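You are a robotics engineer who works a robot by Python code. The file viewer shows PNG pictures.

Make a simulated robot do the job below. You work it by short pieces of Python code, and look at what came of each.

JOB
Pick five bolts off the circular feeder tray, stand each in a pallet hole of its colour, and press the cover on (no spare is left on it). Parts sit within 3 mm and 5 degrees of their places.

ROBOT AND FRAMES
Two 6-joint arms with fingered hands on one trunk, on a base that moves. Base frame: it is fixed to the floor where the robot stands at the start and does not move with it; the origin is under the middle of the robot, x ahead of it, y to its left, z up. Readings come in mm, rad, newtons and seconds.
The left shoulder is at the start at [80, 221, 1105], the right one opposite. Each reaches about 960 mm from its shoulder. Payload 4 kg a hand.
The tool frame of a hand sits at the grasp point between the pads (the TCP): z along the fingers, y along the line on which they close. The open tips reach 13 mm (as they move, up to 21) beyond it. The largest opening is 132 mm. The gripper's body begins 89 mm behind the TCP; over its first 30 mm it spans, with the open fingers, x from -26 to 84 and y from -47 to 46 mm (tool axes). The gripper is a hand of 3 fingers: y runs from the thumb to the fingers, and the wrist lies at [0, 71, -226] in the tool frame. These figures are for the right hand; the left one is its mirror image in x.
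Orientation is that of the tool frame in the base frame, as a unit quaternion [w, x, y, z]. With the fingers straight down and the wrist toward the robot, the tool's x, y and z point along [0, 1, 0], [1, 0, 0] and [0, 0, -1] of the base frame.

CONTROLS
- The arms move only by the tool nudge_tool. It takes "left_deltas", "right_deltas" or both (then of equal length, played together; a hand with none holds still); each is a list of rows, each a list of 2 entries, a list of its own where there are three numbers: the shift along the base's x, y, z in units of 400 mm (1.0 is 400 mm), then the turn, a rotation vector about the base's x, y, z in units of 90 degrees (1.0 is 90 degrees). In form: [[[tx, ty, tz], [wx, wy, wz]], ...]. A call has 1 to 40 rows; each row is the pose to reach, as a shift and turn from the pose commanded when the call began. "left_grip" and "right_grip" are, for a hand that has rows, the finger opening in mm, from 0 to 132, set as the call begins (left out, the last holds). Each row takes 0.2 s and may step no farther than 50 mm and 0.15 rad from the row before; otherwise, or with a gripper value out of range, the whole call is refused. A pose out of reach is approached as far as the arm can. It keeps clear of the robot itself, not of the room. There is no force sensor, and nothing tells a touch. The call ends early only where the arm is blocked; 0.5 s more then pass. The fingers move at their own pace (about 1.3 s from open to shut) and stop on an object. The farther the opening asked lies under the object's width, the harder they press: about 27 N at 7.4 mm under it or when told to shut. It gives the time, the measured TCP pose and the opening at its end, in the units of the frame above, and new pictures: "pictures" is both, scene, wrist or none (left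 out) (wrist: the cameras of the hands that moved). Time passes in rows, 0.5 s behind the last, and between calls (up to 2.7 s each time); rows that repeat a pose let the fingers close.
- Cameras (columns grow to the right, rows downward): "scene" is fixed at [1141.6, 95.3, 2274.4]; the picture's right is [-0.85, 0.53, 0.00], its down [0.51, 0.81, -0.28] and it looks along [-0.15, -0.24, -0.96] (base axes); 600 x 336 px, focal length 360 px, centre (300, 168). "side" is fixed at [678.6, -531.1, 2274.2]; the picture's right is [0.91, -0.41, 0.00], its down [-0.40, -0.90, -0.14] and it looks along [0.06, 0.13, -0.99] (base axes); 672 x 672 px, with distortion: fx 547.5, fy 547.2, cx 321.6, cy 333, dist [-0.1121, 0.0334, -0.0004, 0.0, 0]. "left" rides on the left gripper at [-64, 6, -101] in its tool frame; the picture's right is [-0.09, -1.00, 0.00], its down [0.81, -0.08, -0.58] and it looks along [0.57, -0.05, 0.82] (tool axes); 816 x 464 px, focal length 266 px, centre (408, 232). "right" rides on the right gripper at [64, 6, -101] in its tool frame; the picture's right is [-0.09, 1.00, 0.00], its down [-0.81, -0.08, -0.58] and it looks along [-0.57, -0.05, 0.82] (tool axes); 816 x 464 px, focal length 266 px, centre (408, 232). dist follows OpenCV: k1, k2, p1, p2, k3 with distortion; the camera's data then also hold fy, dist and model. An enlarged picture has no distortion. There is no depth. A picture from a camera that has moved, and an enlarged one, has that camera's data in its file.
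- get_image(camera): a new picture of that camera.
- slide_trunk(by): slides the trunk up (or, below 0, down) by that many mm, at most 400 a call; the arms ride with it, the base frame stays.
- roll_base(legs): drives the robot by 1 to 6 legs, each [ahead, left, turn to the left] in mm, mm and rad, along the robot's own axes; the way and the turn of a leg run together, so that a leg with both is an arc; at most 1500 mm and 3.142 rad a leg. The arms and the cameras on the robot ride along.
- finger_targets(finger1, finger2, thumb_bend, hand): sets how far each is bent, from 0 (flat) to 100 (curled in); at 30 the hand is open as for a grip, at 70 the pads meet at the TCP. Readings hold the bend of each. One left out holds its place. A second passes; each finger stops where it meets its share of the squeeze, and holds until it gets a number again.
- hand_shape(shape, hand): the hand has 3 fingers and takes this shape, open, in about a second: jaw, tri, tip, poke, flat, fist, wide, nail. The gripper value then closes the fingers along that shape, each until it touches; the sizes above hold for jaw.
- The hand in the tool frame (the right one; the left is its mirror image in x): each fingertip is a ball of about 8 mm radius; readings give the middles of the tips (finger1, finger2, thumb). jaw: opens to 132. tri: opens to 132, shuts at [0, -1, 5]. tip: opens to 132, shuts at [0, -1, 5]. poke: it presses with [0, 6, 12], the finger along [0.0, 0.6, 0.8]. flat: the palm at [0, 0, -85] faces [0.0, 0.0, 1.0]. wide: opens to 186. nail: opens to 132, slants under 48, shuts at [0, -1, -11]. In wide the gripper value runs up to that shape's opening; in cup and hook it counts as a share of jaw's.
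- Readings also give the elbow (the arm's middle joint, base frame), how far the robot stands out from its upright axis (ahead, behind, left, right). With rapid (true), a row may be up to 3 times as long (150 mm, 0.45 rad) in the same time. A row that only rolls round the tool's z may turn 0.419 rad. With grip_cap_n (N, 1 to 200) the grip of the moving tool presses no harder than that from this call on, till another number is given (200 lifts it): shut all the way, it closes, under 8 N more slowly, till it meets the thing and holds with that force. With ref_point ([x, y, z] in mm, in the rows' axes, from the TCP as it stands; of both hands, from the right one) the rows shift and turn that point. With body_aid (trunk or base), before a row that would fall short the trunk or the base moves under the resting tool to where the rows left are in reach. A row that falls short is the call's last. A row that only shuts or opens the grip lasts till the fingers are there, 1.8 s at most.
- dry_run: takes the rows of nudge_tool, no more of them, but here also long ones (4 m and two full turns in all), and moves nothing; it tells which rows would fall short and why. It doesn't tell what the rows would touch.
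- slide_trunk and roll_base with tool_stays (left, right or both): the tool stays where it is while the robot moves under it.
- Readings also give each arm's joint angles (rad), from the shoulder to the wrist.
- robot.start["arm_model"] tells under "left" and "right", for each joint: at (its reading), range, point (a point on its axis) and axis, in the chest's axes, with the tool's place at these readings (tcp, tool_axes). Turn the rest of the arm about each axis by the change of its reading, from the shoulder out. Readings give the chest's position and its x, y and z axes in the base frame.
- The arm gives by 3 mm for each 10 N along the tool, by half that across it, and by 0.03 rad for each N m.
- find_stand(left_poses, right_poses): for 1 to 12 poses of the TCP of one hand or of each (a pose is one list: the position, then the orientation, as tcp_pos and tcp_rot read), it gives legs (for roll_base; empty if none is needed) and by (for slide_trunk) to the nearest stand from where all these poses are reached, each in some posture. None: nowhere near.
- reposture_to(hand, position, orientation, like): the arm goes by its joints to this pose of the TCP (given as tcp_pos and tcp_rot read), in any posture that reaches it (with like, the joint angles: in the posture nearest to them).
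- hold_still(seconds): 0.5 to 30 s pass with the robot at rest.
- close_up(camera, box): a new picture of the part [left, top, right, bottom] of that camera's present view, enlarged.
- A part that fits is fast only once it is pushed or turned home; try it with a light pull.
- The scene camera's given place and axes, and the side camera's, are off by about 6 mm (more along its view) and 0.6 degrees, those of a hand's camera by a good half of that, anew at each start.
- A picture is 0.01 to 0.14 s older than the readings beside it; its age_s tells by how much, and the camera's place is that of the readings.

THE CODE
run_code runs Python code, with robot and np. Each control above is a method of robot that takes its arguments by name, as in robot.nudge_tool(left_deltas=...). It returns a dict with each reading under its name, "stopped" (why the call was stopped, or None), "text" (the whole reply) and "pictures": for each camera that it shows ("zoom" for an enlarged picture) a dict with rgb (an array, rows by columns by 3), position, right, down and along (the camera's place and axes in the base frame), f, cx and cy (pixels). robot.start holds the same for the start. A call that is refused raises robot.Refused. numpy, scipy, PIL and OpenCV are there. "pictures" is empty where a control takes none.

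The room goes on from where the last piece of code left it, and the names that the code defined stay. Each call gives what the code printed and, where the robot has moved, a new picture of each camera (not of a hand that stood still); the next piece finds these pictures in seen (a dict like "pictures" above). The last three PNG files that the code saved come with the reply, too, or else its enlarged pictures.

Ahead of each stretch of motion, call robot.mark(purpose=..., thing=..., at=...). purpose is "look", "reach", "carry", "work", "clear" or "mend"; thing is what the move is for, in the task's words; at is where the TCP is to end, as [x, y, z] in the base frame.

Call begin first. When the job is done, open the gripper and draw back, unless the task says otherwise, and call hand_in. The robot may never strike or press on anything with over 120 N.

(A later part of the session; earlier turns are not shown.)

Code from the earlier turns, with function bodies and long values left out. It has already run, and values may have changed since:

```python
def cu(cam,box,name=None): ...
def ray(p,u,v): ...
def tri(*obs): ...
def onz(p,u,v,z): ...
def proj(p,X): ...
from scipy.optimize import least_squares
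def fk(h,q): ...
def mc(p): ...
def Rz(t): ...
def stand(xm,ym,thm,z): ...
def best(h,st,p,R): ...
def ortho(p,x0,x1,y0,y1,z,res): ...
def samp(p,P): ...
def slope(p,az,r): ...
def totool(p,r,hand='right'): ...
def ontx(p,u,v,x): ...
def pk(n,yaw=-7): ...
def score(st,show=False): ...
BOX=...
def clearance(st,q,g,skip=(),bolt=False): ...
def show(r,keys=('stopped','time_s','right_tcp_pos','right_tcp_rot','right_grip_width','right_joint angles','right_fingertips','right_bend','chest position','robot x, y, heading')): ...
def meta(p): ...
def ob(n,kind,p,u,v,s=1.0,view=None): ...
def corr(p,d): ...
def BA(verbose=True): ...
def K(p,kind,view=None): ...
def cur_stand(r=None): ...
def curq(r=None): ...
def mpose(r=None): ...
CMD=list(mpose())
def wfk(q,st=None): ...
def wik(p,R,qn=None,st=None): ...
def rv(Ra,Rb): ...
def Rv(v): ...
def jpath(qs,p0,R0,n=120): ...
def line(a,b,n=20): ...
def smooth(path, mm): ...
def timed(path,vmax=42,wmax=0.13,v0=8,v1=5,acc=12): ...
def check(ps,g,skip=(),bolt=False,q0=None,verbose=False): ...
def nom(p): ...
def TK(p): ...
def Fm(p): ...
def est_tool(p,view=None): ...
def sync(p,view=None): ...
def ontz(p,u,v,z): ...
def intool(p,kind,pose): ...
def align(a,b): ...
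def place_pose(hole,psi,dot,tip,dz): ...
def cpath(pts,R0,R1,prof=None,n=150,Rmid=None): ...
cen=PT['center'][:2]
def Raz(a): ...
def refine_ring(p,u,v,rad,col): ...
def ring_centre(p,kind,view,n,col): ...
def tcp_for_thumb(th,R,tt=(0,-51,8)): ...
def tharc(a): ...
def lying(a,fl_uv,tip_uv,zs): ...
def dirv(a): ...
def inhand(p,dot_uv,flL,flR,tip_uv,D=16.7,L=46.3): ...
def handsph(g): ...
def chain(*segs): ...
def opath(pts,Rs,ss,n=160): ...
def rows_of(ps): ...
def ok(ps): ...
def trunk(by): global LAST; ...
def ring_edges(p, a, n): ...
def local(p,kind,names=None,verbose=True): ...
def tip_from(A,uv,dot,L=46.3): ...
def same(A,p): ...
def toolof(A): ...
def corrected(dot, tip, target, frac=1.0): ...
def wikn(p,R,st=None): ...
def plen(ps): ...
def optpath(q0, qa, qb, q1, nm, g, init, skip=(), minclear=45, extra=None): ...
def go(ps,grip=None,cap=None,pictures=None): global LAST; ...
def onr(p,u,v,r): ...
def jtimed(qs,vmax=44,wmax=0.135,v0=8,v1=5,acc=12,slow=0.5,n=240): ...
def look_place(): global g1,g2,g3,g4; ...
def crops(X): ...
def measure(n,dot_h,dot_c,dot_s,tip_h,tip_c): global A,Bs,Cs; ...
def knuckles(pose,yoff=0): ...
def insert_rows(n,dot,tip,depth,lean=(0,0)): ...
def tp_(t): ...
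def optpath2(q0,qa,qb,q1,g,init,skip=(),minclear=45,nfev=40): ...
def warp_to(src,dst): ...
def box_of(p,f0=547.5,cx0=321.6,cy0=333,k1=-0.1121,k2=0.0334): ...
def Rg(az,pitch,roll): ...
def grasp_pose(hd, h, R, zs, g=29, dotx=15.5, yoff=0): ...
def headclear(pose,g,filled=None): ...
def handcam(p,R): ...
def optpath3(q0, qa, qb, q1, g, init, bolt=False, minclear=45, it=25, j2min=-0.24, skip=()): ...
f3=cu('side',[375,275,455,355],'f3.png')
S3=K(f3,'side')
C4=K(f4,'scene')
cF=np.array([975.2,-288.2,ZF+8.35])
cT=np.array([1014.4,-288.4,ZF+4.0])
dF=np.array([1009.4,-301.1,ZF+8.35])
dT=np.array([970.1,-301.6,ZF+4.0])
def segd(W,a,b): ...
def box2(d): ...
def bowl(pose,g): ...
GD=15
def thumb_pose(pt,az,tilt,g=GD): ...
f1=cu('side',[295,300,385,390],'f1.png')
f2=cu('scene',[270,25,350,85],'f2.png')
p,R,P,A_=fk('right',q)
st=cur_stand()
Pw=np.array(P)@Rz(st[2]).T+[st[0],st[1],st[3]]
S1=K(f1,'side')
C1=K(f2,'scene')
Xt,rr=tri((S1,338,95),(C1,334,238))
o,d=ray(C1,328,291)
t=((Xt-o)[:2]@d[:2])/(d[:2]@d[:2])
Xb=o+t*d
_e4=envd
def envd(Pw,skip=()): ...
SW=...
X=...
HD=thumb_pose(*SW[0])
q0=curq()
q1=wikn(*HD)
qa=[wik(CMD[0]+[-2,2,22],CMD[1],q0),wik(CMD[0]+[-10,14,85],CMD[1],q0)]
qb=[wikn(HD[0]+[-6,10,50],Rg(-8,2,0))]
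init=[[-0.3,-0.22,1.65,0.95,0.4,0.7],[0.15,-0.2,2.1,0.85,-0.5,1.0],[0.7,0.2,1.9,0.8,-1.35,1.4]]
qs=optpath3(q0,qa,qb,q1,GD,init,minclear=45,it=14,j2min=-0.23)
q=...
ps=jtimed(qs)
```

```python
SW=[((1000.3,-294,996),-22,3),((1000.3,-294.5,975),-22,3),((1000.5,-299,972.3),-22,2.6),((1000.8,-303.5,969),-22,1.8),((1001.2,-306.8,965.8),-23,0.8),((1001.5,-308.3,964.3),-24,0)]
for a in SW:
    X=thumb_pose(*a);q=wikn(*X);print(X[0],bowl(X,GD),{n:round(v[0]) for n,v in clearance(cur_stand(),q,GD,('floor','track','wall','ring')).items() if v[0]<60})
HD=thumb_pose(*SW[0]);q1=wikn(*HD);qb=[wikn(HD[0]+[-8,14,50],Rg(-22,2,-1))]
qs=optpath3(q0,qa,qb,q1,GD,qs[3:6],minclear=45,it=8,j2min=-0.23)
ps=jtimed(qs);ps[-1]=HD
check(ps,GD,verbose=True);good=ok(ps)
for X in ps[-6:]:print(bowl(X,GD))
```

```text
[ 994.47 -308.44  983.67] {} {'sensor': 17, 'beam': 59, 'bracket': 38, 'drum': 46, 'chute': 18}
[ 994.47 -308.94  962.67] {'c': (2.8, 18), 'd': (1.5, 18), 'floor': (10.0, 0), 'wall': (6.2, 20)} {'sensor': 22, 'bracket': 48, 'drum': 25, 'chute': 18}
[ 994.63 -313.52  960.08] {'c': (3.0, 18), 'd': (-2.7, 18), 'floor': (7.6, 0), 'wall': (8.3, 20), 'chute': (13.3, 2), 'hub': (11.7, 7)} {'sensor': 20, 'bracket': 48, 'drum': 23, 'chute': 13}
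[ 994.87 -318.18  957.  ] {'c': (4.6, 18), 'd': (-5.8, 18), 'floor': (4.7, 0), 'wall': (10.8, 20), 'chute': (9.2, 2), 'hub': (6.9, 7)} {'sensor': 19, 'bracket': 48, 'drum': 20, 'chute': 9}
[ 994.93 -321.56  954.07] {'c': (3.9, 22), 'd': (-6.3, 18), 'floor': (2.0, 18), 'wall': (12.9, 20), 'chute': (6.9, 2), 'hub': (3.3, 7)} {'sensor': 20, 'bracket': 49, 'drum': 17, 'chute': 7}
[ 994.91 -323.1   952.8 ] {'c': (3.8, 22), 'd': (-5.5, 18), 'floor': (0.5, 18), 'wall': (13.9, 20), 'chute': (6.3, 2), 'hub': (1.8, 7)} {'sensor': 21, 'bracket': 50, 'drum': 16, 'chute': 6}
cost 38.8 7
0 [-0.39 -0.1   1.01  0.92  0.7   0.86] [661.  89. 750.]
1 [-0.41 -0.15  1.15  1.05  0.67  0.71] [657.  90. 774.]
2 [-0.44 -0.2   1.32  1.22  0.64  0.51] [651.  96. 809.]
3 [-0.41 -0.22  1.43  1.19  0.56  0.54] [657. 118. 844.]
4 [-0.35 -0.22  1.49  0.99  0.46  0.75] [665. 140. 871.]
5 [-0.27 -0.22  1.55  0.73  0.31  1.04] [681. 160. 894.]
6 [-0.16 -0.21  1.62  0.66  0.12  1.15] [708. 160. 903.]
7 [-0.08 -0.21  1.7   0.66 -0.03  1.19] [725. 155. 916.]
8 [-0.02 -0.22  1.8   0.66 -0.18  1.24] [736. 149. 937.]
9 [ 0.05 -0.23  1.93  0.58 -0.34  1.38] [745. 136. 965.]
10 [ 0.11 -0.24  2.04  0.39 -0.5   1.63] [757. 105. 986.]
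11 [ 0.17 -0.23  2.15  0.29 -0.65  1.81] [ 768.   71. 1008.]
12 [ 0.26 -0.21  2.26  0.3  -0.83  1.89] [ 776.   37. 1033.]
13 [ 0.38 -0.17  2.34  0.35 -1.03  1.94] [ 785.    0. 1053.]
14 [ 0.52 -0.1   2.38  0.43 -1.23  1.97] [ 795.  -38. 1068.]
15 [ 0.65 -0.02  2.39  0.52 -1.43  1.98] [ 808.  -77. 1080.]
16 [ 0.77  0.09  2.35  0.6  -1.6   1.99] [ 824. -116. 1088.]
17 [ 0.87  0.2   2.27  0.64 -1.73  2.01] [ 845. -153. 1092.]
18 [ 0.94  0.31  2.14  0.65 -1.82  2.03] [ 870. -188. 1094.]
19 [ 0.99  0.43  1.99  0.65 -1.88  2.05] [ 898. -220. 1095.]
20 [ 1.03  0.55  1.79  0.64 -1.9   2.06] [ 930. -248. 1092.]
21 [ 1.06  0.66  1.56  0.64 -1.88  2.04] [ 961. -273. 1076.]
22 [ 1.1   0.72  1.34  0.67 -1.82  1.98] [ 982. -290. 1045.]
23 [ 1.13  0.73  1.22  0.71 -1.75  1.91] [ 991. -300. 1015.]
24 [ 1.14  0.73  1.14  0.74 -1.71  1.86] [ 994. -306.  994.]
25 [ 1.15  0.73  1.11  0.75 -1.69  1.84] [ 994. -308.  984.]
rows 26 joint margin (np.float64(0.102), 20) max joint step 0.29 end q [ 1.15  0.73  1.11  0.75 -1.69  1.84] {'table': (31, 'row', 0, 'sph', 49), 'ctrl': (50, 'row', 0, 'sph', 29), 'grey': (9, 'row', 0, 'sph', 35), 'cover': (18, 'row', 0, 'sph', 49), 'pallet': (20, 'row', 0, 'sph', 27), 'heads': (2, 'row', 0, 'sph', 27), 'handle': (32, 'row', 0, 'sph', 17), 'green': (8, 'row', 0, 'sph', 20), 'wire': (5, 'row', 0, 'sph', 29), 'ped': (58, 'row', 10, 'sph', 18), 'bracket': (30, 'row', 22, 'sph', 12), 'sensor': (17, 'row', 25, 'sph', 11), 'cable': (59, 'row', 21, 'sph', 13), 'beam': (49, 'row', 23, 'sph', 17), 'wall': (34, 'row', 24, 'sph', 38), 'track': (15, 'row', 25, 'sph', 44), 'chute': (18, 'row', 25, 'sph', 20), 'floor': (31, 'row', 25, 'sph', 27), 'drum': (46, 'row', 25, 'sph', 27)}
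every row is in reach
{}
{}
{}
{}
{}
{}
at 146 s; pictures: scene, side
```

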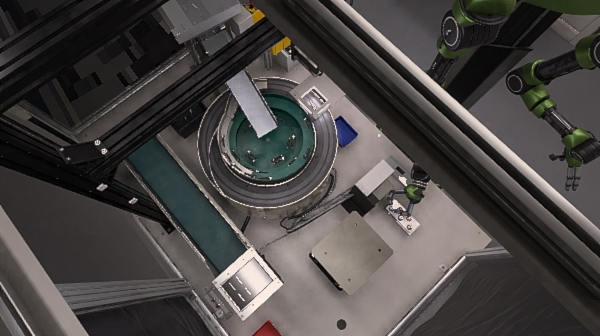

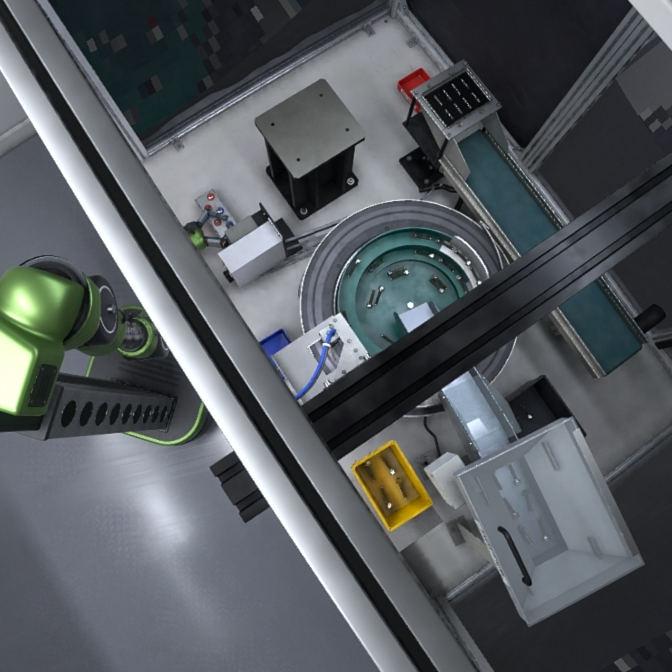

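```python
qa=[wik(CMD[0]+[-1,0.5,22],CMD[1],q0),wik(CMD[0]+[-8,12,85],CMD[1],q0)]
mid=[np.array(x) for x in ([-0.19,-0.23,1.62,1.08,0.14,0.64],[0.22,-0.22,2.03,0.85,-0.58,1.12],[0.78,0.05,2.26,0.7,-1.48,1.72])]
qs=[q0]+qa+mid+qb+[q1]
ps=jtimed(qs);ps[-1]=HD
check(ps,20.5,verbose=True);good=ok(ps)
q=q0;cl=[]
for p,R in ps:
    q=wik(p,R,q);cl.append(round(min(v[0] for v in clearance(cur_stand(),q,20.5).values())))
print(cl,[headclear(X,20.5) for X in ps[:2]])
if good and min(cl[5:-5])>30:
    robot.mark(purpose='reach',thing='red bolt',at=list(map(float,thumb_pose(*SW[-1])[0].round())))
    r=go(ps)
    g1=cu('right',[300,130,540,330],'z1.png');g4=cu('right',[350,160,450,280],'z2.png')
```

```text
0 [-0.38 -0.11  1.01  0.92  0.69  0.87] [661.  87. 749.]
1 [-0.4  -0.16  1.15  1.04  0.67  0.72] [658.  87. 774.]
2 [-0.43 -0.21  1.32  1.21  0.64  0.52] [652.  93. 808.]
3 [-0.39 -0.23  1.44  1.21  0.52  0.5 ] [660. 116. 842.]
4 [-0.31 -0.23  1.53  1.08  0.36  0.63] [675. 139. 871.]
5 [-0.2  -0.23  1.61  1.02  0.17  0.7 ] [696. 151. 893.]
6 [-0.13 -0.23  1.68  1.02  0.02  0.71] [712. 153. 910.]
7 [-0.06 -0.23  1.74  1.02 -0.1   0.74] [724. 153. 928.]
8 [ 0.01 -0.23  1.82  1.01 -0.23  0.79] [736. 149. 951.]
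9 [ 0.11 -0.23  1.92  0.96 -0.39  0.91] [751. 138. 980.]
10 [ 0.22 -0.22  2.03  0.86 -0.57  1.1 ] [ 771.  113. 1007.]
11 [ 0.33 -0.2   2.12  0.82 -0.76  1.24] [ 788.   83. 1030.]
12 [ 0.44 -0.16  2.19  0.79 -0.93  1.35] [ 804.   48. 1049.]
13 [ 0.55 -0.12  2.24  0.77 -1.1   1.46] [ 817.   10. 1060.]
14 [ 0.64 -0.06  2.27  0.74 -1.25  1.56] [ 829.  -31. 1067.]
15 [ 0.73  0.    2.27  0.72 -1.4   1.66] [ 840.  -72. 1070.]
16 [ 0.81  0.08  2.25  0.69 -1.52  1.75] [ 853. -111. 1071.]
17 [ 0.87  0.17  2.19  0.67 -1.63  1.83] [ 867. -147. 1071.]
18 [ 0.92  0.27  2.1   0.65 -1.72  1.91] [ 884. -180. 1072.]
19 [ 0.97  0.38  1.98  0.63 -1.8   1.97] [ 905. -211. 1074.]
20 [ 1.01  0.5   1.81  0.62 -1.85  2.02] [ 929. -240. 1076.]
21 [ 1.05  0.63  1.58  0.63 -1.86  2.03] [ 959. -269. 1071.]
22 [ 1.1   0.72  1.34  0.67 -1.81  1.98] [ 982. -290. 1044.]
23 [ 1.13  0.73  1.21  0.71 -1.75  1.91] [ 991. -300. 1015.]
24 [ 1.14  0.73  1.14  0.74 -1.71  1.86] [ 994. -306.  994.]
25 [ 1.15  0.73  1.11  0.75 -1.69  1.84] [ 994. -308.  984.]
rows 26 joint margin (np.float64(0.142), 21) max joint step 0.23 end q [ 1.15  0.73  1.11  0.75 -1.69  1.84] {'table': (31, 'row', 0, 'sph', 49), 'ctrl': (48, 'row', 0, 'sph', 29), 'grey': (7, 'row', 0, 'sph', 35), 'cover': (17, 'row', 0, 'sph', 49), 'pallet': (20, 'row', 0, 'sph', 27), 'heads': (4, 'row', 0, 'sph', 27), 'handle': (31, 'row', 0, 'sph', 17), 'green': (6, 'row', 0, 'sph', 20), 'wire': (3, 'row', 0, 'sph', 29), 'ped': (46, 'row', 11, 'sph', 27), 'wall': (33, 'row', 24, 'sph', 38), 'bracket': (30, 'row', 23, 'sph', 12), 'sensor': (17, 'row', 25, 'sph', 11), 'beam': (49, 'row', 23, 'sph', 17), 'cable': (60, 'row', 22, 'sph', 12), 'track': (14, 'row', 25, 'sph', 44), 'chute': (17, 'row', 25, 'sph', 20), 'floor': (30, 'row', 25, 'sph', 27), 'drum':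 (46, 'row', 25, 'sph', 27)}
every row is in reach
[3, 4, 12, 28, 44, 57, 64, 64, 65, 56, 47, 46, 53, 63, 82, 92, 85, 78, 61, 52, 54, 39, 31, 23, 18, 14] [(9.2, 'Bend', 9), (29.2, 'Bend', 9)]
t 152.2 stopped None tcp [ 993.4 -310.   984.3] err [-1.1 -1.6  0.6] rot err [-0.21 -0.08 -0.04] grip 20.7 q [ 1.16  0.72  1.14  0.75 -1.7   1.85] chest z 1401.6
at 152 s; pictures: scene, right, side, z1.png, z2.png
```

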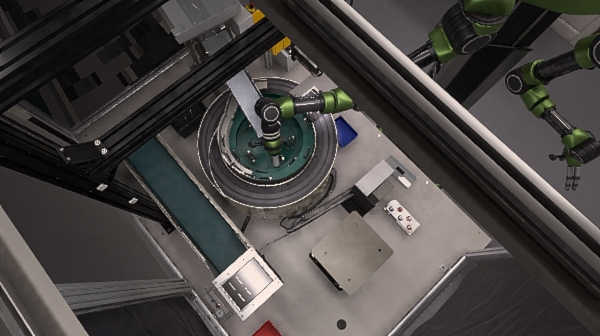

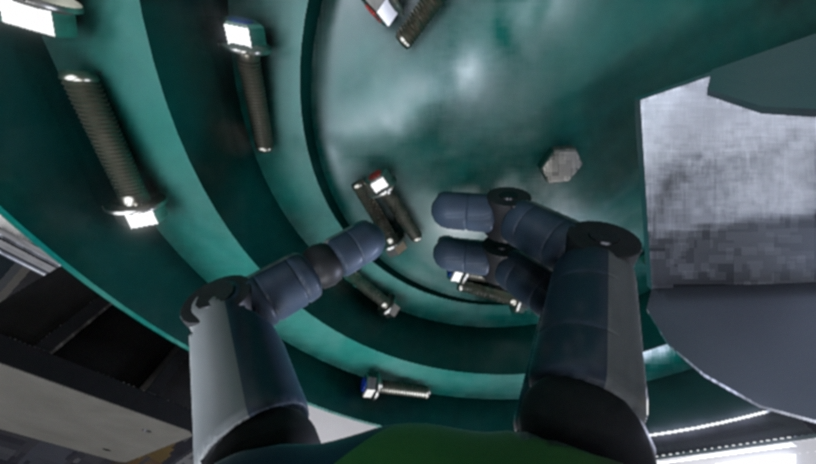

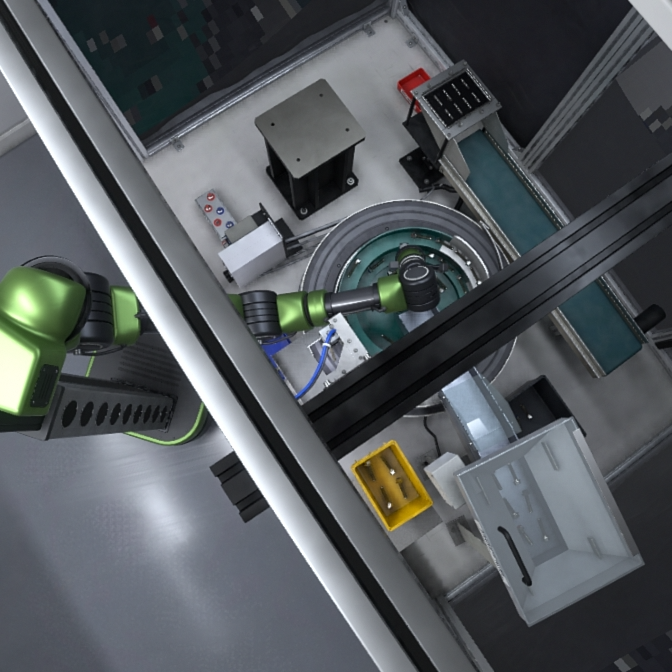

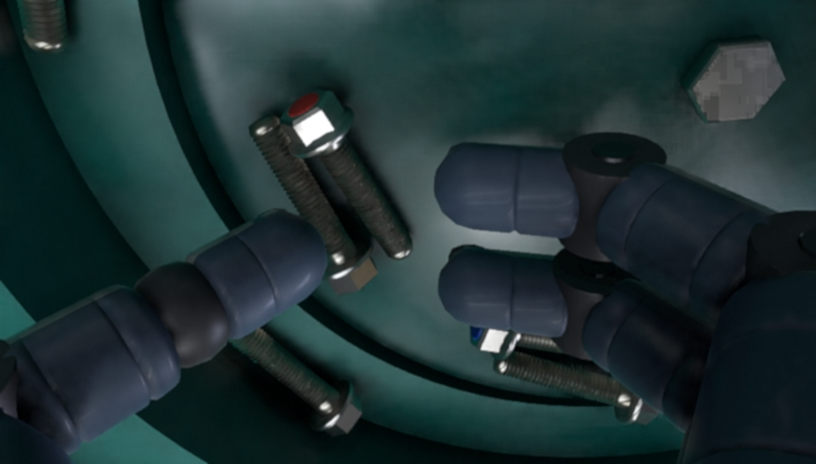

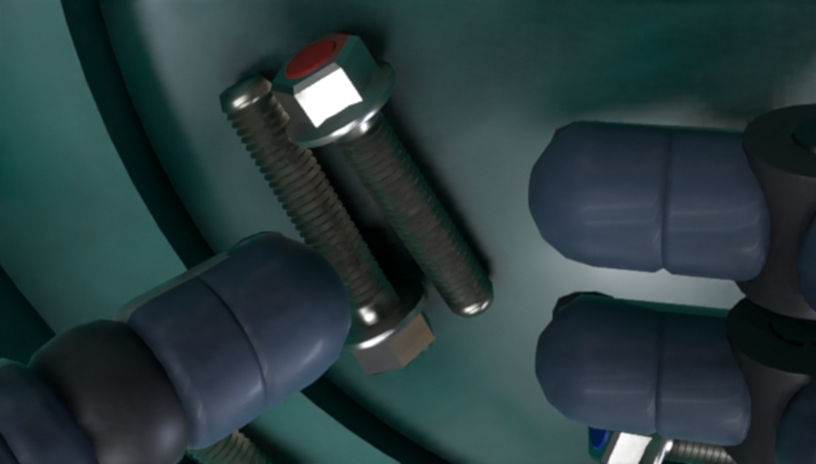

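```python
g5=cu('right',[540,60,720,200],'z3.png')
A1=K(g1,'hand');A4=K(g4,'hand');Af=K(seen['right'],'hand')
print(est_tool(g4)[0],est_tool(seen['right'])[0],mpose()[0],CMD[0])
def fixpos(obs):
    def f(x):
        out=[]
        for a,uv,X in obs:
            o,d=ray(a,*uv);w=np.array(X)-(o+x);out+=list(w-(w@d)*d)
        return np.array(out)
    s=least_squares(f,np.zeros(3));return s.x,np.linalg.norm(s.fun.reshape(-1,3),axis=1).round(1)
obs=[(A4,(341,104),dF),(A4,(471,301),dT),(A4,(246,92),cT+[0,0,0.5]),(A1,(736,80),(984,-381.6,971.9))]
print(fixpos(obs))
print('flange width',np.linalg.norm(onz(A4,289,137,963.3)-onz(A4,393,70,963.3)))
lying(A4,(341,104),(471,301),955)
```

```text
[ 993.97 -309.    983.17] [ 993.97 -309.    983.17] [ 993.4 -310.   984.3] [ 994.47 -308.44  983.67]
(array([ 0.27, -0.41,  0.56]), array([0.8, 1.1, 0.3, 1.6]))
flange width 17.698342795100793
flange [1008.53 -300.9   963.5 ] tip [ 969.08 -300.68  959.1 ] len 39.7 heading -0.3 head top [1015.83 -300.94  963.5 ]
at 152 s; pictures: z3.png
```

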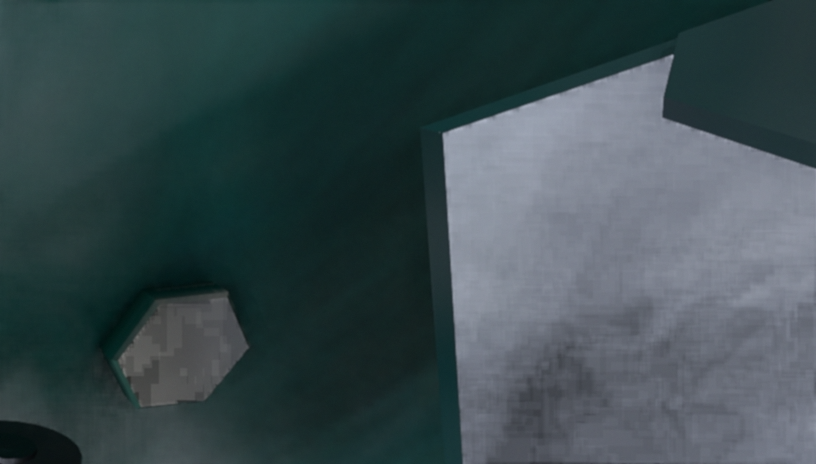

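```python
A5=K(g5,'hand');print('hub',tri((A5,180,348),(S3,297,256),(C4,285,260)),'lip',tri((A5,443,132),(S3,429,233),(C4,216,245)))
CMD[0]=np.array([994.6,-309.3,983.6])
TH=[((1000.3,-294.2,988),-22,3),((1000.3,-294.5,980),-22,3),((1000.3,-295,975.2),-22,3),((1000.4,-298,973),-22,2.7),((1000.6,-301,971),-22,2.3),((1000.8,-303.7,968.8),-22,1.8),((1001.2,-306.3,966.4),-23,0.9),((1001.5,-307.8,965.0),-24,0.2)]
ps=[thumb_pose(*a) for a in TH]
for X in ps:print(X[0],bowl(X,GD))
if ok(ps):
    robot.mark(purpose='reach',thing='red bolt',at=list(map(float,ps[-1][0].round())))
    r=go(ps,grip=GD)
    g1=cu('right',[300,130,540,330],'z1.png');g4=cu('right',[350,170,450,290],'z2.png');print(r['right_fingertips'])
```

```text
hub (array([ 984.27, -381.67,  970.29]), [0.5, 0.4, 0.8]) lip (array([1013.75, -394.49, 1003.81]), [0.7, 0.5, 0.7])
[ 994.47 -308.64  975.67] {'d': (13.6, 18)}
[ 994.47 -308.94  967.67] {'c': (7.5, 18), 'd': (6.0, 18), 'wall': (9.5, 20)}
[ 994.47 -309.44  962.87] {'c': (3.2, 18), 'd': (1.4, 18), 'floor': (10.2, 0), 'wall': (6.7, 20)}
[ 994.54 -312.5   960.75] {'c': (2.9, 18), 'd': (-1.7, 18), 'floor': (8.2, 0), 'wall': (7.8, 20), 'hub': (12.8, 7)}
[ 994.71 -315.58  958.86] {'c': (3.6, 18), 'd': (-4.2, 18), 'floor': (6.4, 0), 'wall': (9.4, 20), 'chute': (11.4, 2), 'hub': (9.6, 7)}
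[ 994.87 -318.38  956.8 ] {'c': (4.6, 18), 'd': (-6.0, 18), 'floor': (4.5, 0), 'wall': (10.9, 20), 'chute': (9.0, 2), 'hub': (6.6, 7)}
[ 994.94 -321.04  954.65] {'c': (4.0, 22), 'd': (-6.4, 18), 'floor': (2.6, 18), 'wall': (12.5, 20), 'chute': (7.3, 2), 'hub': (3.9, 7)}
[ 994.93 -322.56  953.44] {'c': (3.9, 22), 'd': (-5.7, 18), 'floor': (1.2, 18), 'wall': (13.5, 20), 'chute': (6.6, 2), 'hub': (2.5, 7)}
every row is in reach
t 154.1 stopped None tcp [ 993.6 -319.4  958.7] err [-1.3  3.2  5.3] rot err [-0.17 -0.39  0.1 ] grip 16.5 q [ 1.16  0.72  1.07  0.69 -1.64  1.82] chest z 1401.6
[[12.0, 15.9, -10.7], [-11.9, 15.7, -11.4], [-0.3, -15.7, -13.2]]
at 154 s; pictures: scene, right, side, z1.png, z2.png
```

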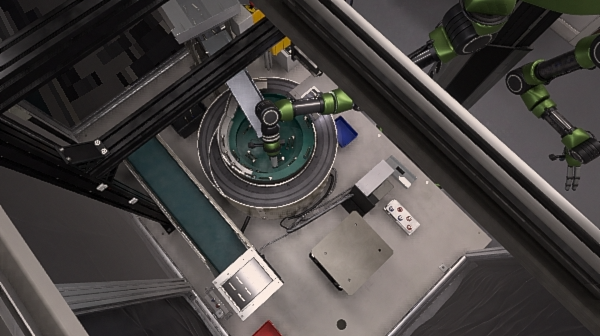

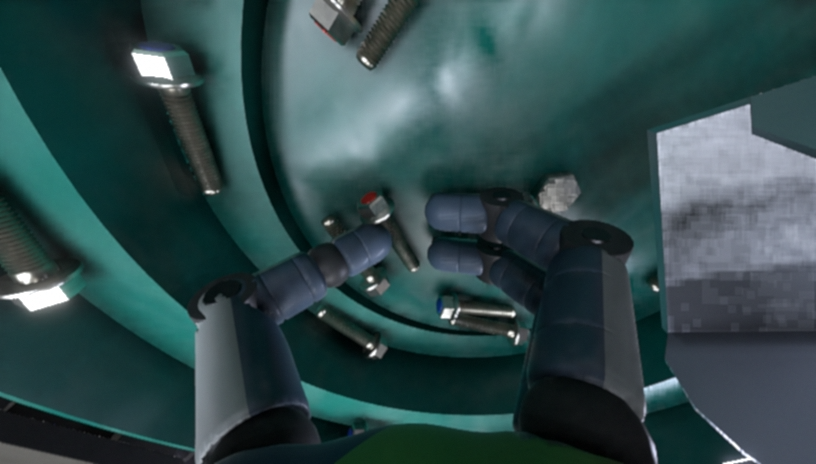

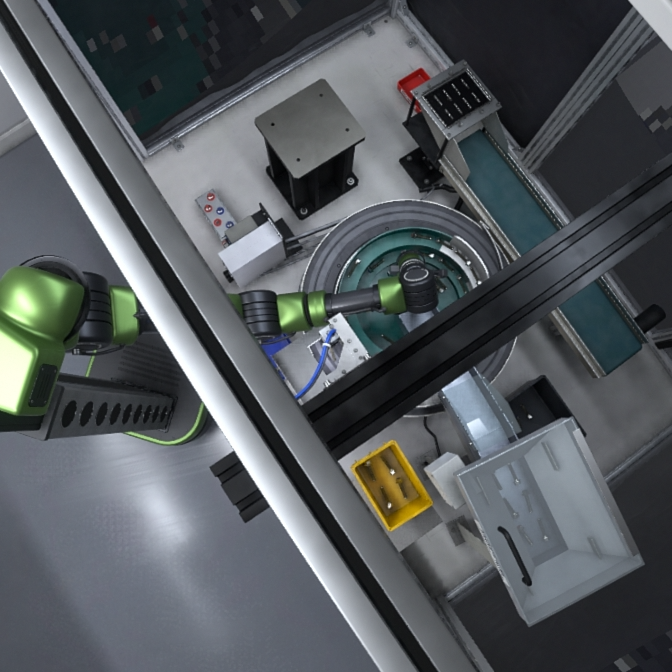

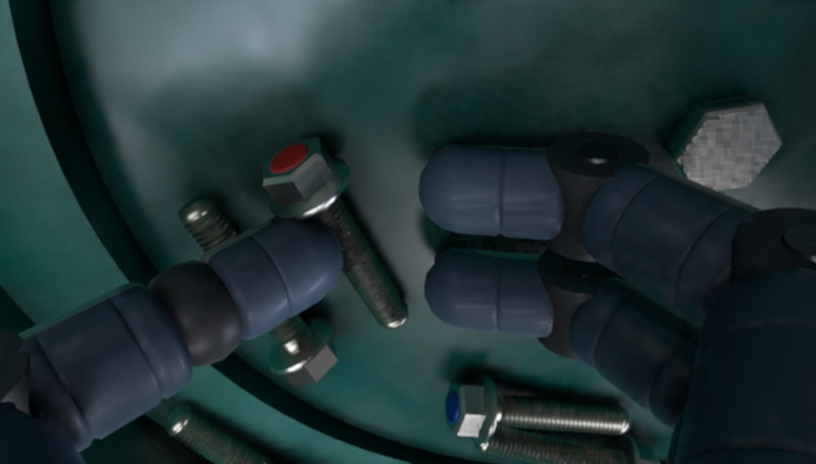

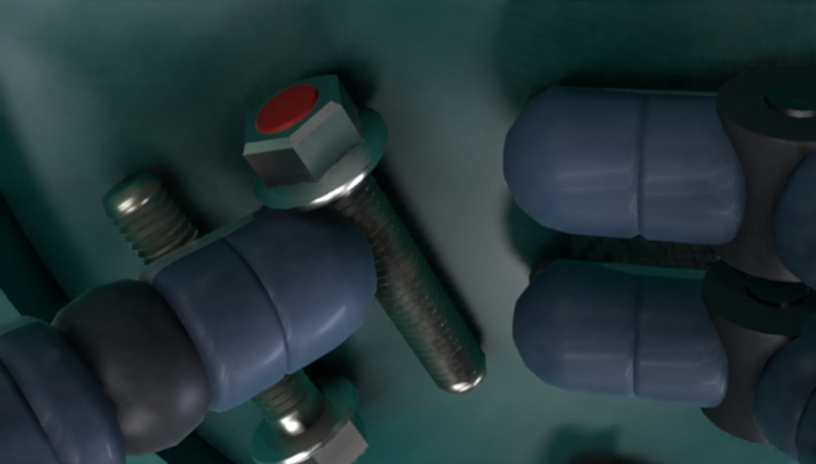

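```python
A1=K(g1,'hand');A4=K(g4,'hand');pe,Re=est_tool(g4);print(pe,mpose()[0],CMD[0])
obs=[(A1,(730,147),(984.2,-381.7,970.8)),(A4,(134,200),cT+[0,0,0.5]),(A4,(305,422),cF),(A1,(488,417),(935.7,-316,965.5))]
dx,rr=fixpos(obs);print(dx,rr)
hd,h=lying(A4,(321,158),(461,370),955)
lying(A4,(305,422),(134,200),955)
print('thumb',pe+Re@[-0.3,-15.7,-13.2],'nominal',pe+Re@[0,-16.2,-11.5])
```

```text
[ 995.93 -320.12  958.81] [ 993.6 -319.4  958.7] [ 994.93 -322.56  953.44]
[-1.23  0.73 -0.23] [0.6 0.6 0.5 0.7]
flange [1010.65 -313.16  963.5 ] tip [ 971.34 -310.06  959.1 ] len 39.7 heading -4.5 head top [1017.93 -313.73  963.5 ]
flange [ 976.89 -288.82  963.5 ] tip [1014.85 -288.36  959.1 ] len 38.2 heading -179.3 head top [ 969.59 -288.9   963.5 ]
thumb [1001.92 -305.63  972.04] nominal [1002.41 -305.3   970.34]
at 154 s; pictures: none, as the robot has not moved
```

```python
TH=[((1000.5,-307.2,971.6),-24,0.2),((1000.2,-310.2,972.4),-24,0),((1000,-313.8,972.9),-24,0),((999.8,-317,973.3),-24,0),((999.8,-317.2,976.5),-24,0),((1000,-313.5,978.5),-22,0),((1000.3,-310,977),-19,0)]
ps=[thumb_pose(*a,g=10) for a in TH]
for X in ps:print(X[0],bowl(X,10))
if ok(ps):
    robot.mark(purpose='work',thing='red bolt',at=list(map(float,ps[-1][0].round())))
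    r=go(ps,grip=10)
    g1=cu('right',[300,130,540,330],'z1.png');g4=cu('right',[350,170,450,290],'z2.png');print(r['right_fingertips'])
```

```text
[ 994.94 -319.68  960.05] {'c': (8.5, 22), 'd': (-1.8, 18), 'floor': (7.8, 18), 'wall': (12.6, 20), 'chute': (10.3, 2), 'hub': (9.9, 7)}
[ 994.63 -322.72  960.9 ] {'c': (10.8, 22), 'd': (0.7, 18), 'floor': (8.6, 18), 'chute': (7.4, 2), 'hub': (8.4, 1)}
[ 994.43 -326.32  961.4 ] {'c': (13.4, 22), 'd': (3.6, 18), 'floor': (9.1, 18), 'chute': (3.8, 2), 'hub': (5.5, 1)}
[ 994.23 -329.52  961.8 ] {'d': (6.3, 22), 'floor': (9.5, 18), 'chute': (0.6, 2), 'hub': (3.3, 1)}
[ 994.23 -329.72  965.  ] {'d': (8.5, 18), 'floor': (12.7, 18), 'chute': (0.4, 2), 'hub': (5.5, 1)}
[ 994.87 -326.2   967.  ] {'d': (7.5, 18), 'chute': (3.6, 2), 'hub': (9.6, 1)}
[ 995.84 -322.95  965.5 ] {'d': (4.2, 18), 'floor': (13.2, 18), 'chute': (6.4, 2), 'hub': (11.8, 1)}
every row is in reach
t 156.0 stopped None tcp [ 995.2 -321.8  967. ] err [-0.6  1.2  1.5] rot err [-0.24 -0.08 -0.11] grip 9.6 q [ 1.16  0.75  1.05  0.7  -1.71  1.76] chest z 1402.0
[[12.5, 12.8, -10.5], [-12.0, 13.3, -10.7], [0.6, -13.5, -11.7]]
at 156 s; pictures: scene, right, side, z1.png, z2.png
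```

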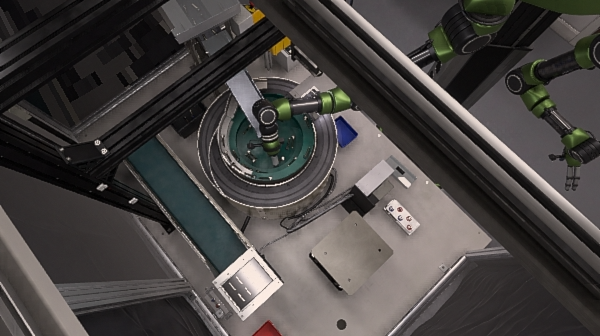

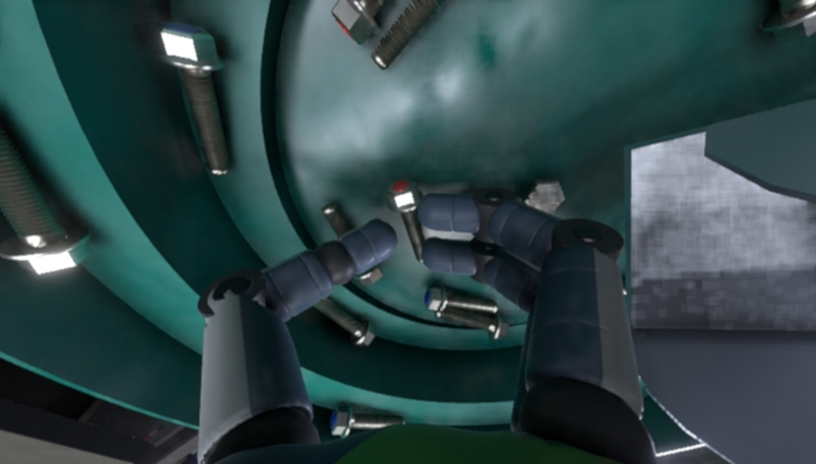

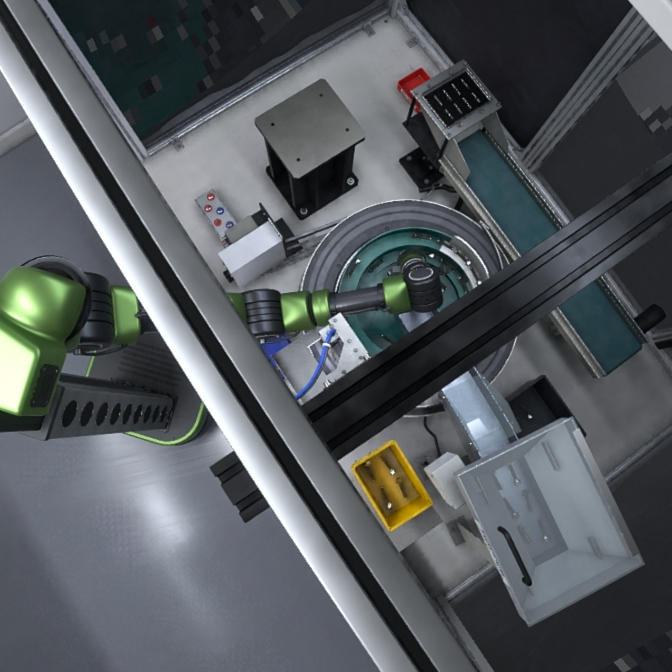

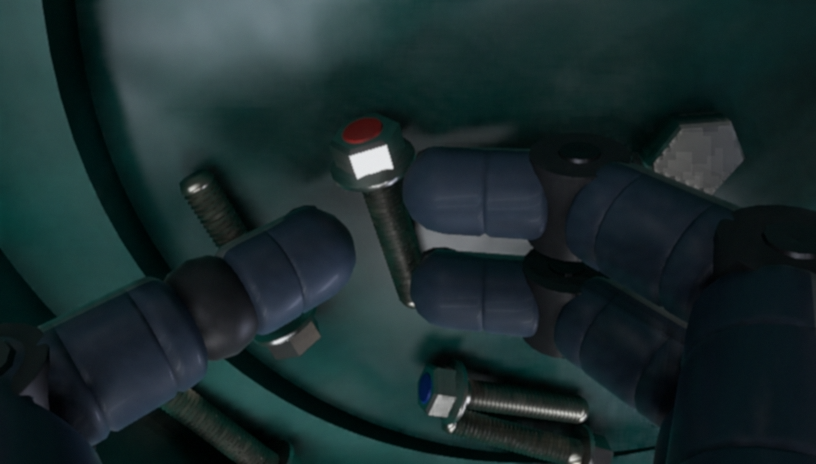

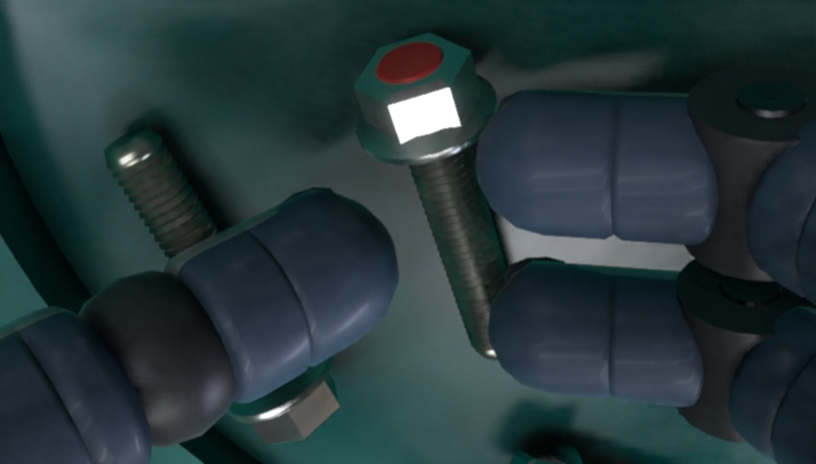

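```python
A1=K(g1,'hand');A4=K(g4,'hand');Af=K(seen['right'],'hand');pe,Re=est_tool(g4);print(pe,mpose()[0],CMD[0])
g5=cu('right',[560,100,740,220],'z3.png');A5=K(g5,'hand')
obs=[(A1,(697,156),(984.2,-381.7,970.8)),(A4,(135,155),cT+[0,0,0.5]),(A1,(459,392),(935.7,-316,965.5)),(Af,(631,150),(1013.7,-394.5,1004.3))]
dx,rr=fixpos(obs);print(dx,rr)
hd,h=lying(A4,(426,114),(494,340),955)
print('flange width',np.linalg.norm(onz(A4,356,128,963.3)-onz(A4,496,98,963.3)))
CMD[0]=pe+dx*0.7;hdD=hd+dx*[.7,.7,0];hD=h;print(CMD[0],hdD)
dF=hdD-7.3*hD;dF[2]=963.35;dT=hdD-46.6*hD;dT[2]=959
for az in (-12,-16,-20,-24,-28):
    for yo in (0,1.5):
        G=grasp_pose(hdD,hD,Rg(az,0,0),955,g=18,dotx=14.3,yoff=yo);print(az,yo,G[0],bowl(G,18),round(clearance(cur_stand(),wikn(*G),18)['sensor'][0]))
```

```text
[ 995.7  -321.34  966.79] [ 995.2 -321.8  967. ] [ 995.84 -322.95  965.5 ]
[ 0.05 -0.01  1.54] [0.7 1.4 1.2 0.4]
flange [1006.22 -324.55  963.5 ] tip [ 966.78 -317.34  959.1 ] len 40.3 heading -10.4 head top [1013.4  -325.86  963.5 ]
flange width 17.182963994612564
[ 995.73 -321.35  967.87] [1013.44 -325.87  963.5 ]
-12 0 [ 999.38 -323.3   952.3 ] {'c': (1.5, 22), 'd': (4.8, 9), 'floor': (-0.0, 18), 'step': (13.9, 25), 'wall': (11.5, 20), 'chute': (4.4, 2), 'hub': (4.4, 16)} 15
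-12 1.5 [ 999.69 -321.83  952.3 ] {'c': (0.6, 22), 'd': (3.3, 9), 'floor': (-0.0, 18), 'step': (12.9, 25), 'wall': (10.0, 20), 'chute': (5.8, 2), 'hub': (5.6, 16)} 15
-16 0 [ 999.38 -323.3   952.3 ] {'c': (2.0, 22), 'd': (3.9, 9), 'floor': (-0.0, 18), 'step': (13.9, 25), 'wall': (11.4, 20), 'chute': (4.5, 2), 'hub': (5.0, 7)} 16
-16 1.5 [ 999.79 -321.86  952.3 ] {'c': (1.0, 22), 'd': (2.4, 9), 'floor': (-0.0, 18), 'step': (12.9, 25), 'wall': (9.9, 20), 'chute': (5.9, 2), 'hub': (6.2, 7)} 17
-20 0 [ 999.38 -323.3   952.3 ] {'c': (2.5, 22), 'd': (3.0, 9), 'floor': (-0.0, 18), 'step': (13.9, 25), 'wall': (11.5, 20), 'chute': (4.8, 2), 'hub': (3.4, 7)} 18
-20 1.5 [ 999.89 -321.89  952.3 ] {'c': (1.6, 22), 'd': (1.5, 9), 'floor': (-0.0, 18), 'step': (13.0, 25), 'wall': (10.0, 20), 'chute': (6.2, 2), 'hub': (4.6, 7)} 19
-24 0 [ 999.38 -323.3   952.3 ] {'c': (3.1, 22), 'd': (1.9, 9), 'floor': (-0.0, 18), 'wall': (11.8, 20), 'chute': (5.5, 2), 'hub': (2.2, 7)} 21
-24 1.5 [ 999.99 -321.93  952.3 ] {'c': (2.2, 22), 'd': (0.5, 9), 'floor': (-0.0, 18), 'step': (13.1, 25), 'wall': (10.3, 20), 'chute': (6.8, 2), 'hub': (3.4, 7)} 22
-28 0 [ 999.38 -323.3   952.3 ] {'c': (3.7, 22), 'd': (0.9, 9), 'floor': (-0.0, 18), 'wall': (12.2, 20), 'chute': (6.4, 2), 'hub': (1.5, 7)} 24
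-28 1.5 [1000.08 -321.97  952.3 ] {'c': (2.9, 22), 'd': (-0.5, 9), 'floor': (-0.0, 18), 'step': (13.3, 25), 'wall': (10.7, 20), 'chute': (7.7, 2), 'hub': (2.7, 7)} 25
at 156 s; pictures: z3.png
```

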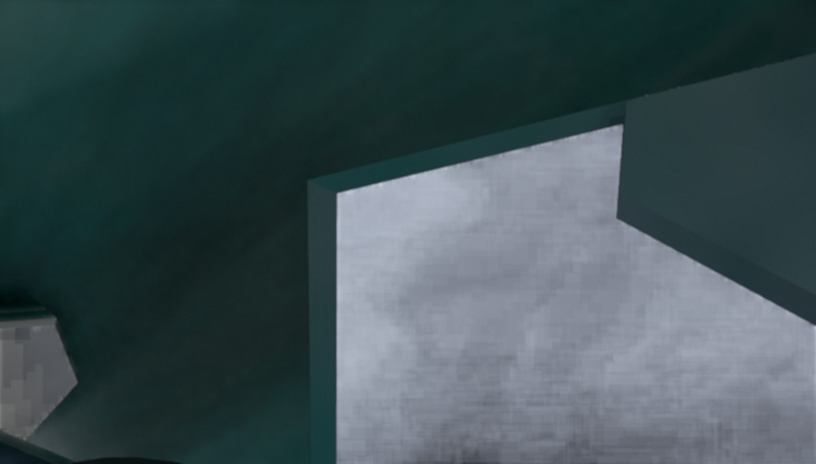

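```python
A4s=dict(A4);A4s['position']=A4['position']+dx*0.8;CMD[0]=pe+dx*0.8
hdD,hD=lying(A4s,(426,114),(494,340),955);dF=hdD-7.3*hD;dF[2]=963.35;dT=hdD-46.6*hD;dT[2]=959
G=grasp_pose(hdD,hD,Rg(-16,0,0),955,g=17,dotx=14.3,yoff=-0.3);G[0][2]-=0.3
R0=CMD[1].copy();p0=CMD[0].copy();v=rv(G[1],R0);ps=[]
for s,t in((.1,.7),(.35,1),(.65,1),(.88,1),(1,1)):
    ps.append((p0+(G[0]-p0)*[t,t,s],Rv(v*t)@R0))
for X in ps:print(X[0],bowl(X,17))
if ok(ps):
    robot.mark(purpose='reach',thing='red bolt',at=list(map(float,G[0].round())))
    r=go(ps,grip=17)
    g1=cu('right',[320,150,520,310],'z1.png');g4=cu('right',[360,180,440,290],'z2.png');print(r['right_fingertips'],est_tool(g1)[0])
```

```text
flange [1005.67 -324.28  963.5 ] tip [ 965.82 -317.01  959.1 ] len 40.7 heading -10.3 head top [1012.86 -325.59  963.5 ]
[ 997.82 -322.72  966.43] {'c': (12.3, 18), 'd': (10.1, 18), 'chute': (5.0, 2), 'hub': (12.1, 1)}
[ 998.71 -323.31  962.42] {'c': (10.1, 18), 'd': (7.3, 18), 'floor': (10.1, 18), 'wall': (13.2, 20), 'chute': (4.4, 2), 'hub': (10.2, 1)}
[ 998.71 -323.31  957.61] {'c': (6.3, 22), 'd': (5.2, 18), 'floor': (5.3, 18), 'wall': (12.1, 20), 'chute': (4.4, 2), 'hub': (8.0, 7)}
[ 998.71 -323.31  953.92] {'c': (3.4, 22), 'd': (4.0, 9), 'floor': (1.6, 18), 'wall': (11.9, 20), 'chute': (4.4, 2), 'hub': (5.7, 7)}
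[ 998.71 -323.31  952.  ] {'c': (2.0, 22), 'd': (3.7, 9), 'floor': (-0.3, 18), 'wall': (11.9, 20), 'chute': (4.8, 2), 'hub': (4.7, 7)}
every row is in reach
t 157.5 stopped None tcp [ 996.4 -325.4  957.8] err [-2.3 -2.1  5.8] rot err [-0.58 -0.03 -0.33] grip 17.1 q [ 1.16  0.78  0.97  0.7  -1.7   1.69] chest z 1403.0
[[11.6, 14.4, -11.4], [-11.6, 14.6, -11.9], [0.0, -17.9, -12.2]] [ 997.87 -326.37  955.57]
at 157 s; pictures: scene, right, side, z1.png, z2.png
```

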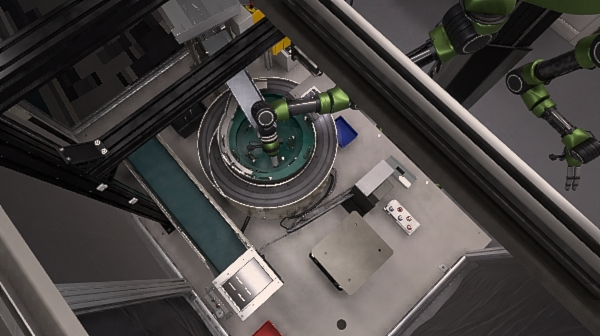

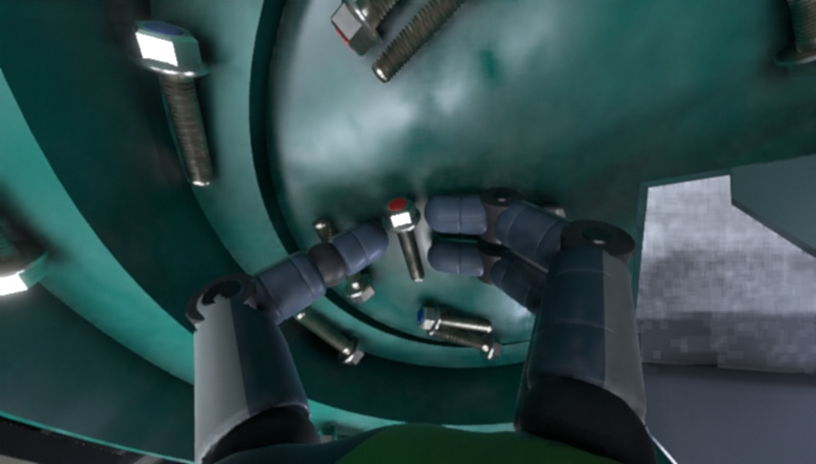

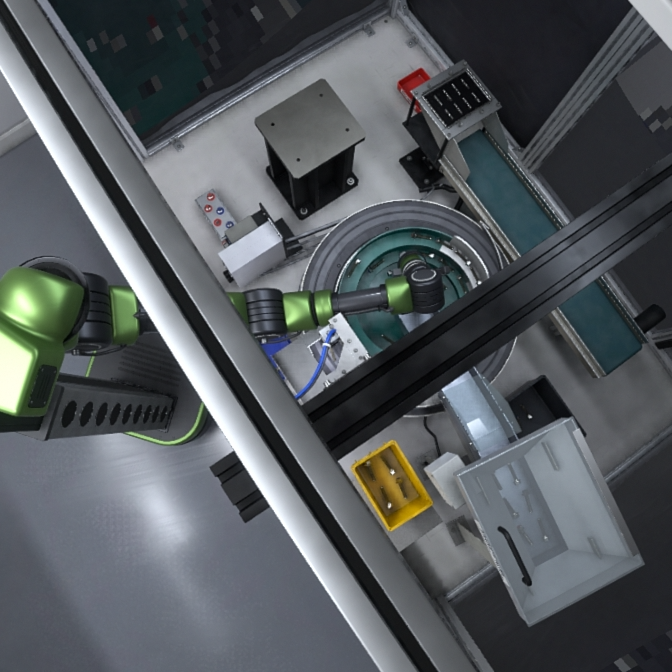

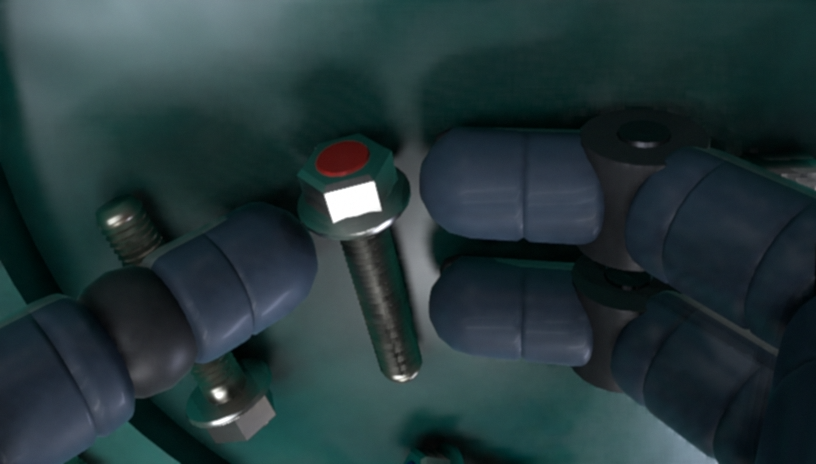

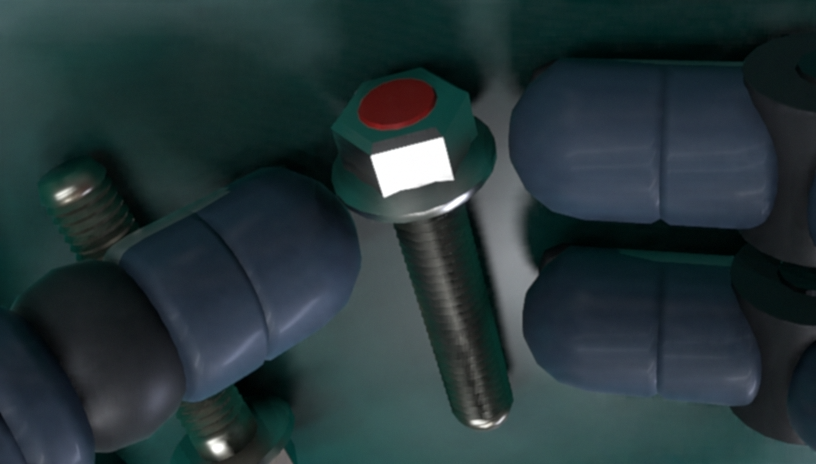

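```python
IHn=inhand(g4,(397,104),(333,176),(496,143),(484,411),D=16.6)
pe,Re=est_tool(g4);pm=(pe+mpose()[0])/2
for nm,x in (('dot',IHn[0]),('tip',IHn[1]),('f1',np.array([11.6,14.4,-11.4])),('f2',np.array([-11.6,14.6,-11.9])),('th',np.array([0,-17.9,-12.2]))):
    X=pm+Re@x;print(nm,X,'r',np.linalg.norm(X[:2]-cen).round(1))
A4=K(g4,'hand');print('flange by rays',tri((A4,414,160),(A4s,426,114)),'c tip',tri((A4,75,185),(K(f3,'side') if False else A4s,135,155)))
f2=cu('scene',[262,145,292,165],'f2.png')
```

```text
dot [ 17.17  -2.58 -12.32] tip [-28.57   2.69  -7.4 ] axis [-0.99  0.11  0.11]
dot [1014.31 -328.12  969.06] r 62.8
tip [ 968.94 -320.38  963.98] r 64.2
f1 [1004.2  -342.86  968.25] r 45.0
f2 [ 981.88 -336.54  968.65] r 46.3
th [1002.13 -308.6   968.74] r 76.6
flange by rays (array([1000.73, -323.16,  953.54]), [1.1, 1.1]) c tip (array([1001.5 , -272.1 ,  929.82]), [1.2, 1.2])
at 157 s; pictures: f2.png
```

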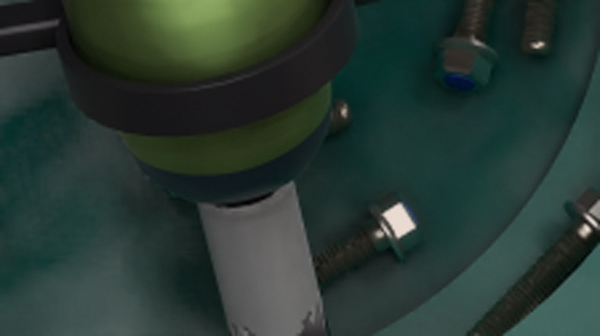

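```python
piv=CMD[0]+CMD[1]@[0,0,-11.4]+CMD[1][:,1]*0.8
ps=[]
for z,t in ((956.5,-1.5),(956.3,-3.2),(955.3,-4.5)):
    R=Rg(-16,0,t);c=piv.copy();c[2]=z+11.4;ps.append((c-R@[0,0,-11.4],R))
for X in ps:print(X[0],bowl(X,17))
r=go(ps)
g1=cu('right',[320,150,520,310],'z1.png');g4=cu('right',[360,180,440,290],'z2.png');print(r['right_fingertips'],est_tool(g1)[0])
```

```text
[ 998.4  -324.37  956.5 ] {'c': (5.2, 22), 'd': (3.9, 18), 'floor': (3.7, 18), 'wall': (11.8, 20), 'chute': (4.5, 2), 'hub': (7.7, 1)}
[ 998.31 -324.69  956.32] {'c': (4.4, 22), 'd': (3.7, 18), 'floor': (3.0, 18), 'wall': (10.7, 20), 'chute': (5.6, 2), 'hub': (8.2, 1)}
[ 998.24 -324.94  955.34] {'c': (3.1, 22), 'd': (3.4, 18), 'floor': (1.7, 18), 'step': (13.7, 25), 'wall': (10.0, 20), 'chute': (6.5, 2), 'hub': (8.3, 1)}
t 158.5 stopped None tcp [ 996.6 -325.   958. ] err [-1.6 -0.1  2.7] rot err [-0.51 -0.22 -0.21] grip 15.8 q [ 1.13  0.78  0.99  0.62 -1.7   1.71] chest z 1402.0
[[11.8, 15.4, -8.8], [-11.8, 15.8, -9.8], [0.0, -17.9, -12.2]] [ 997.82 -324.49  956.68]
at 158 s; pictures: scene, right, side, z1.png, z2.png
```

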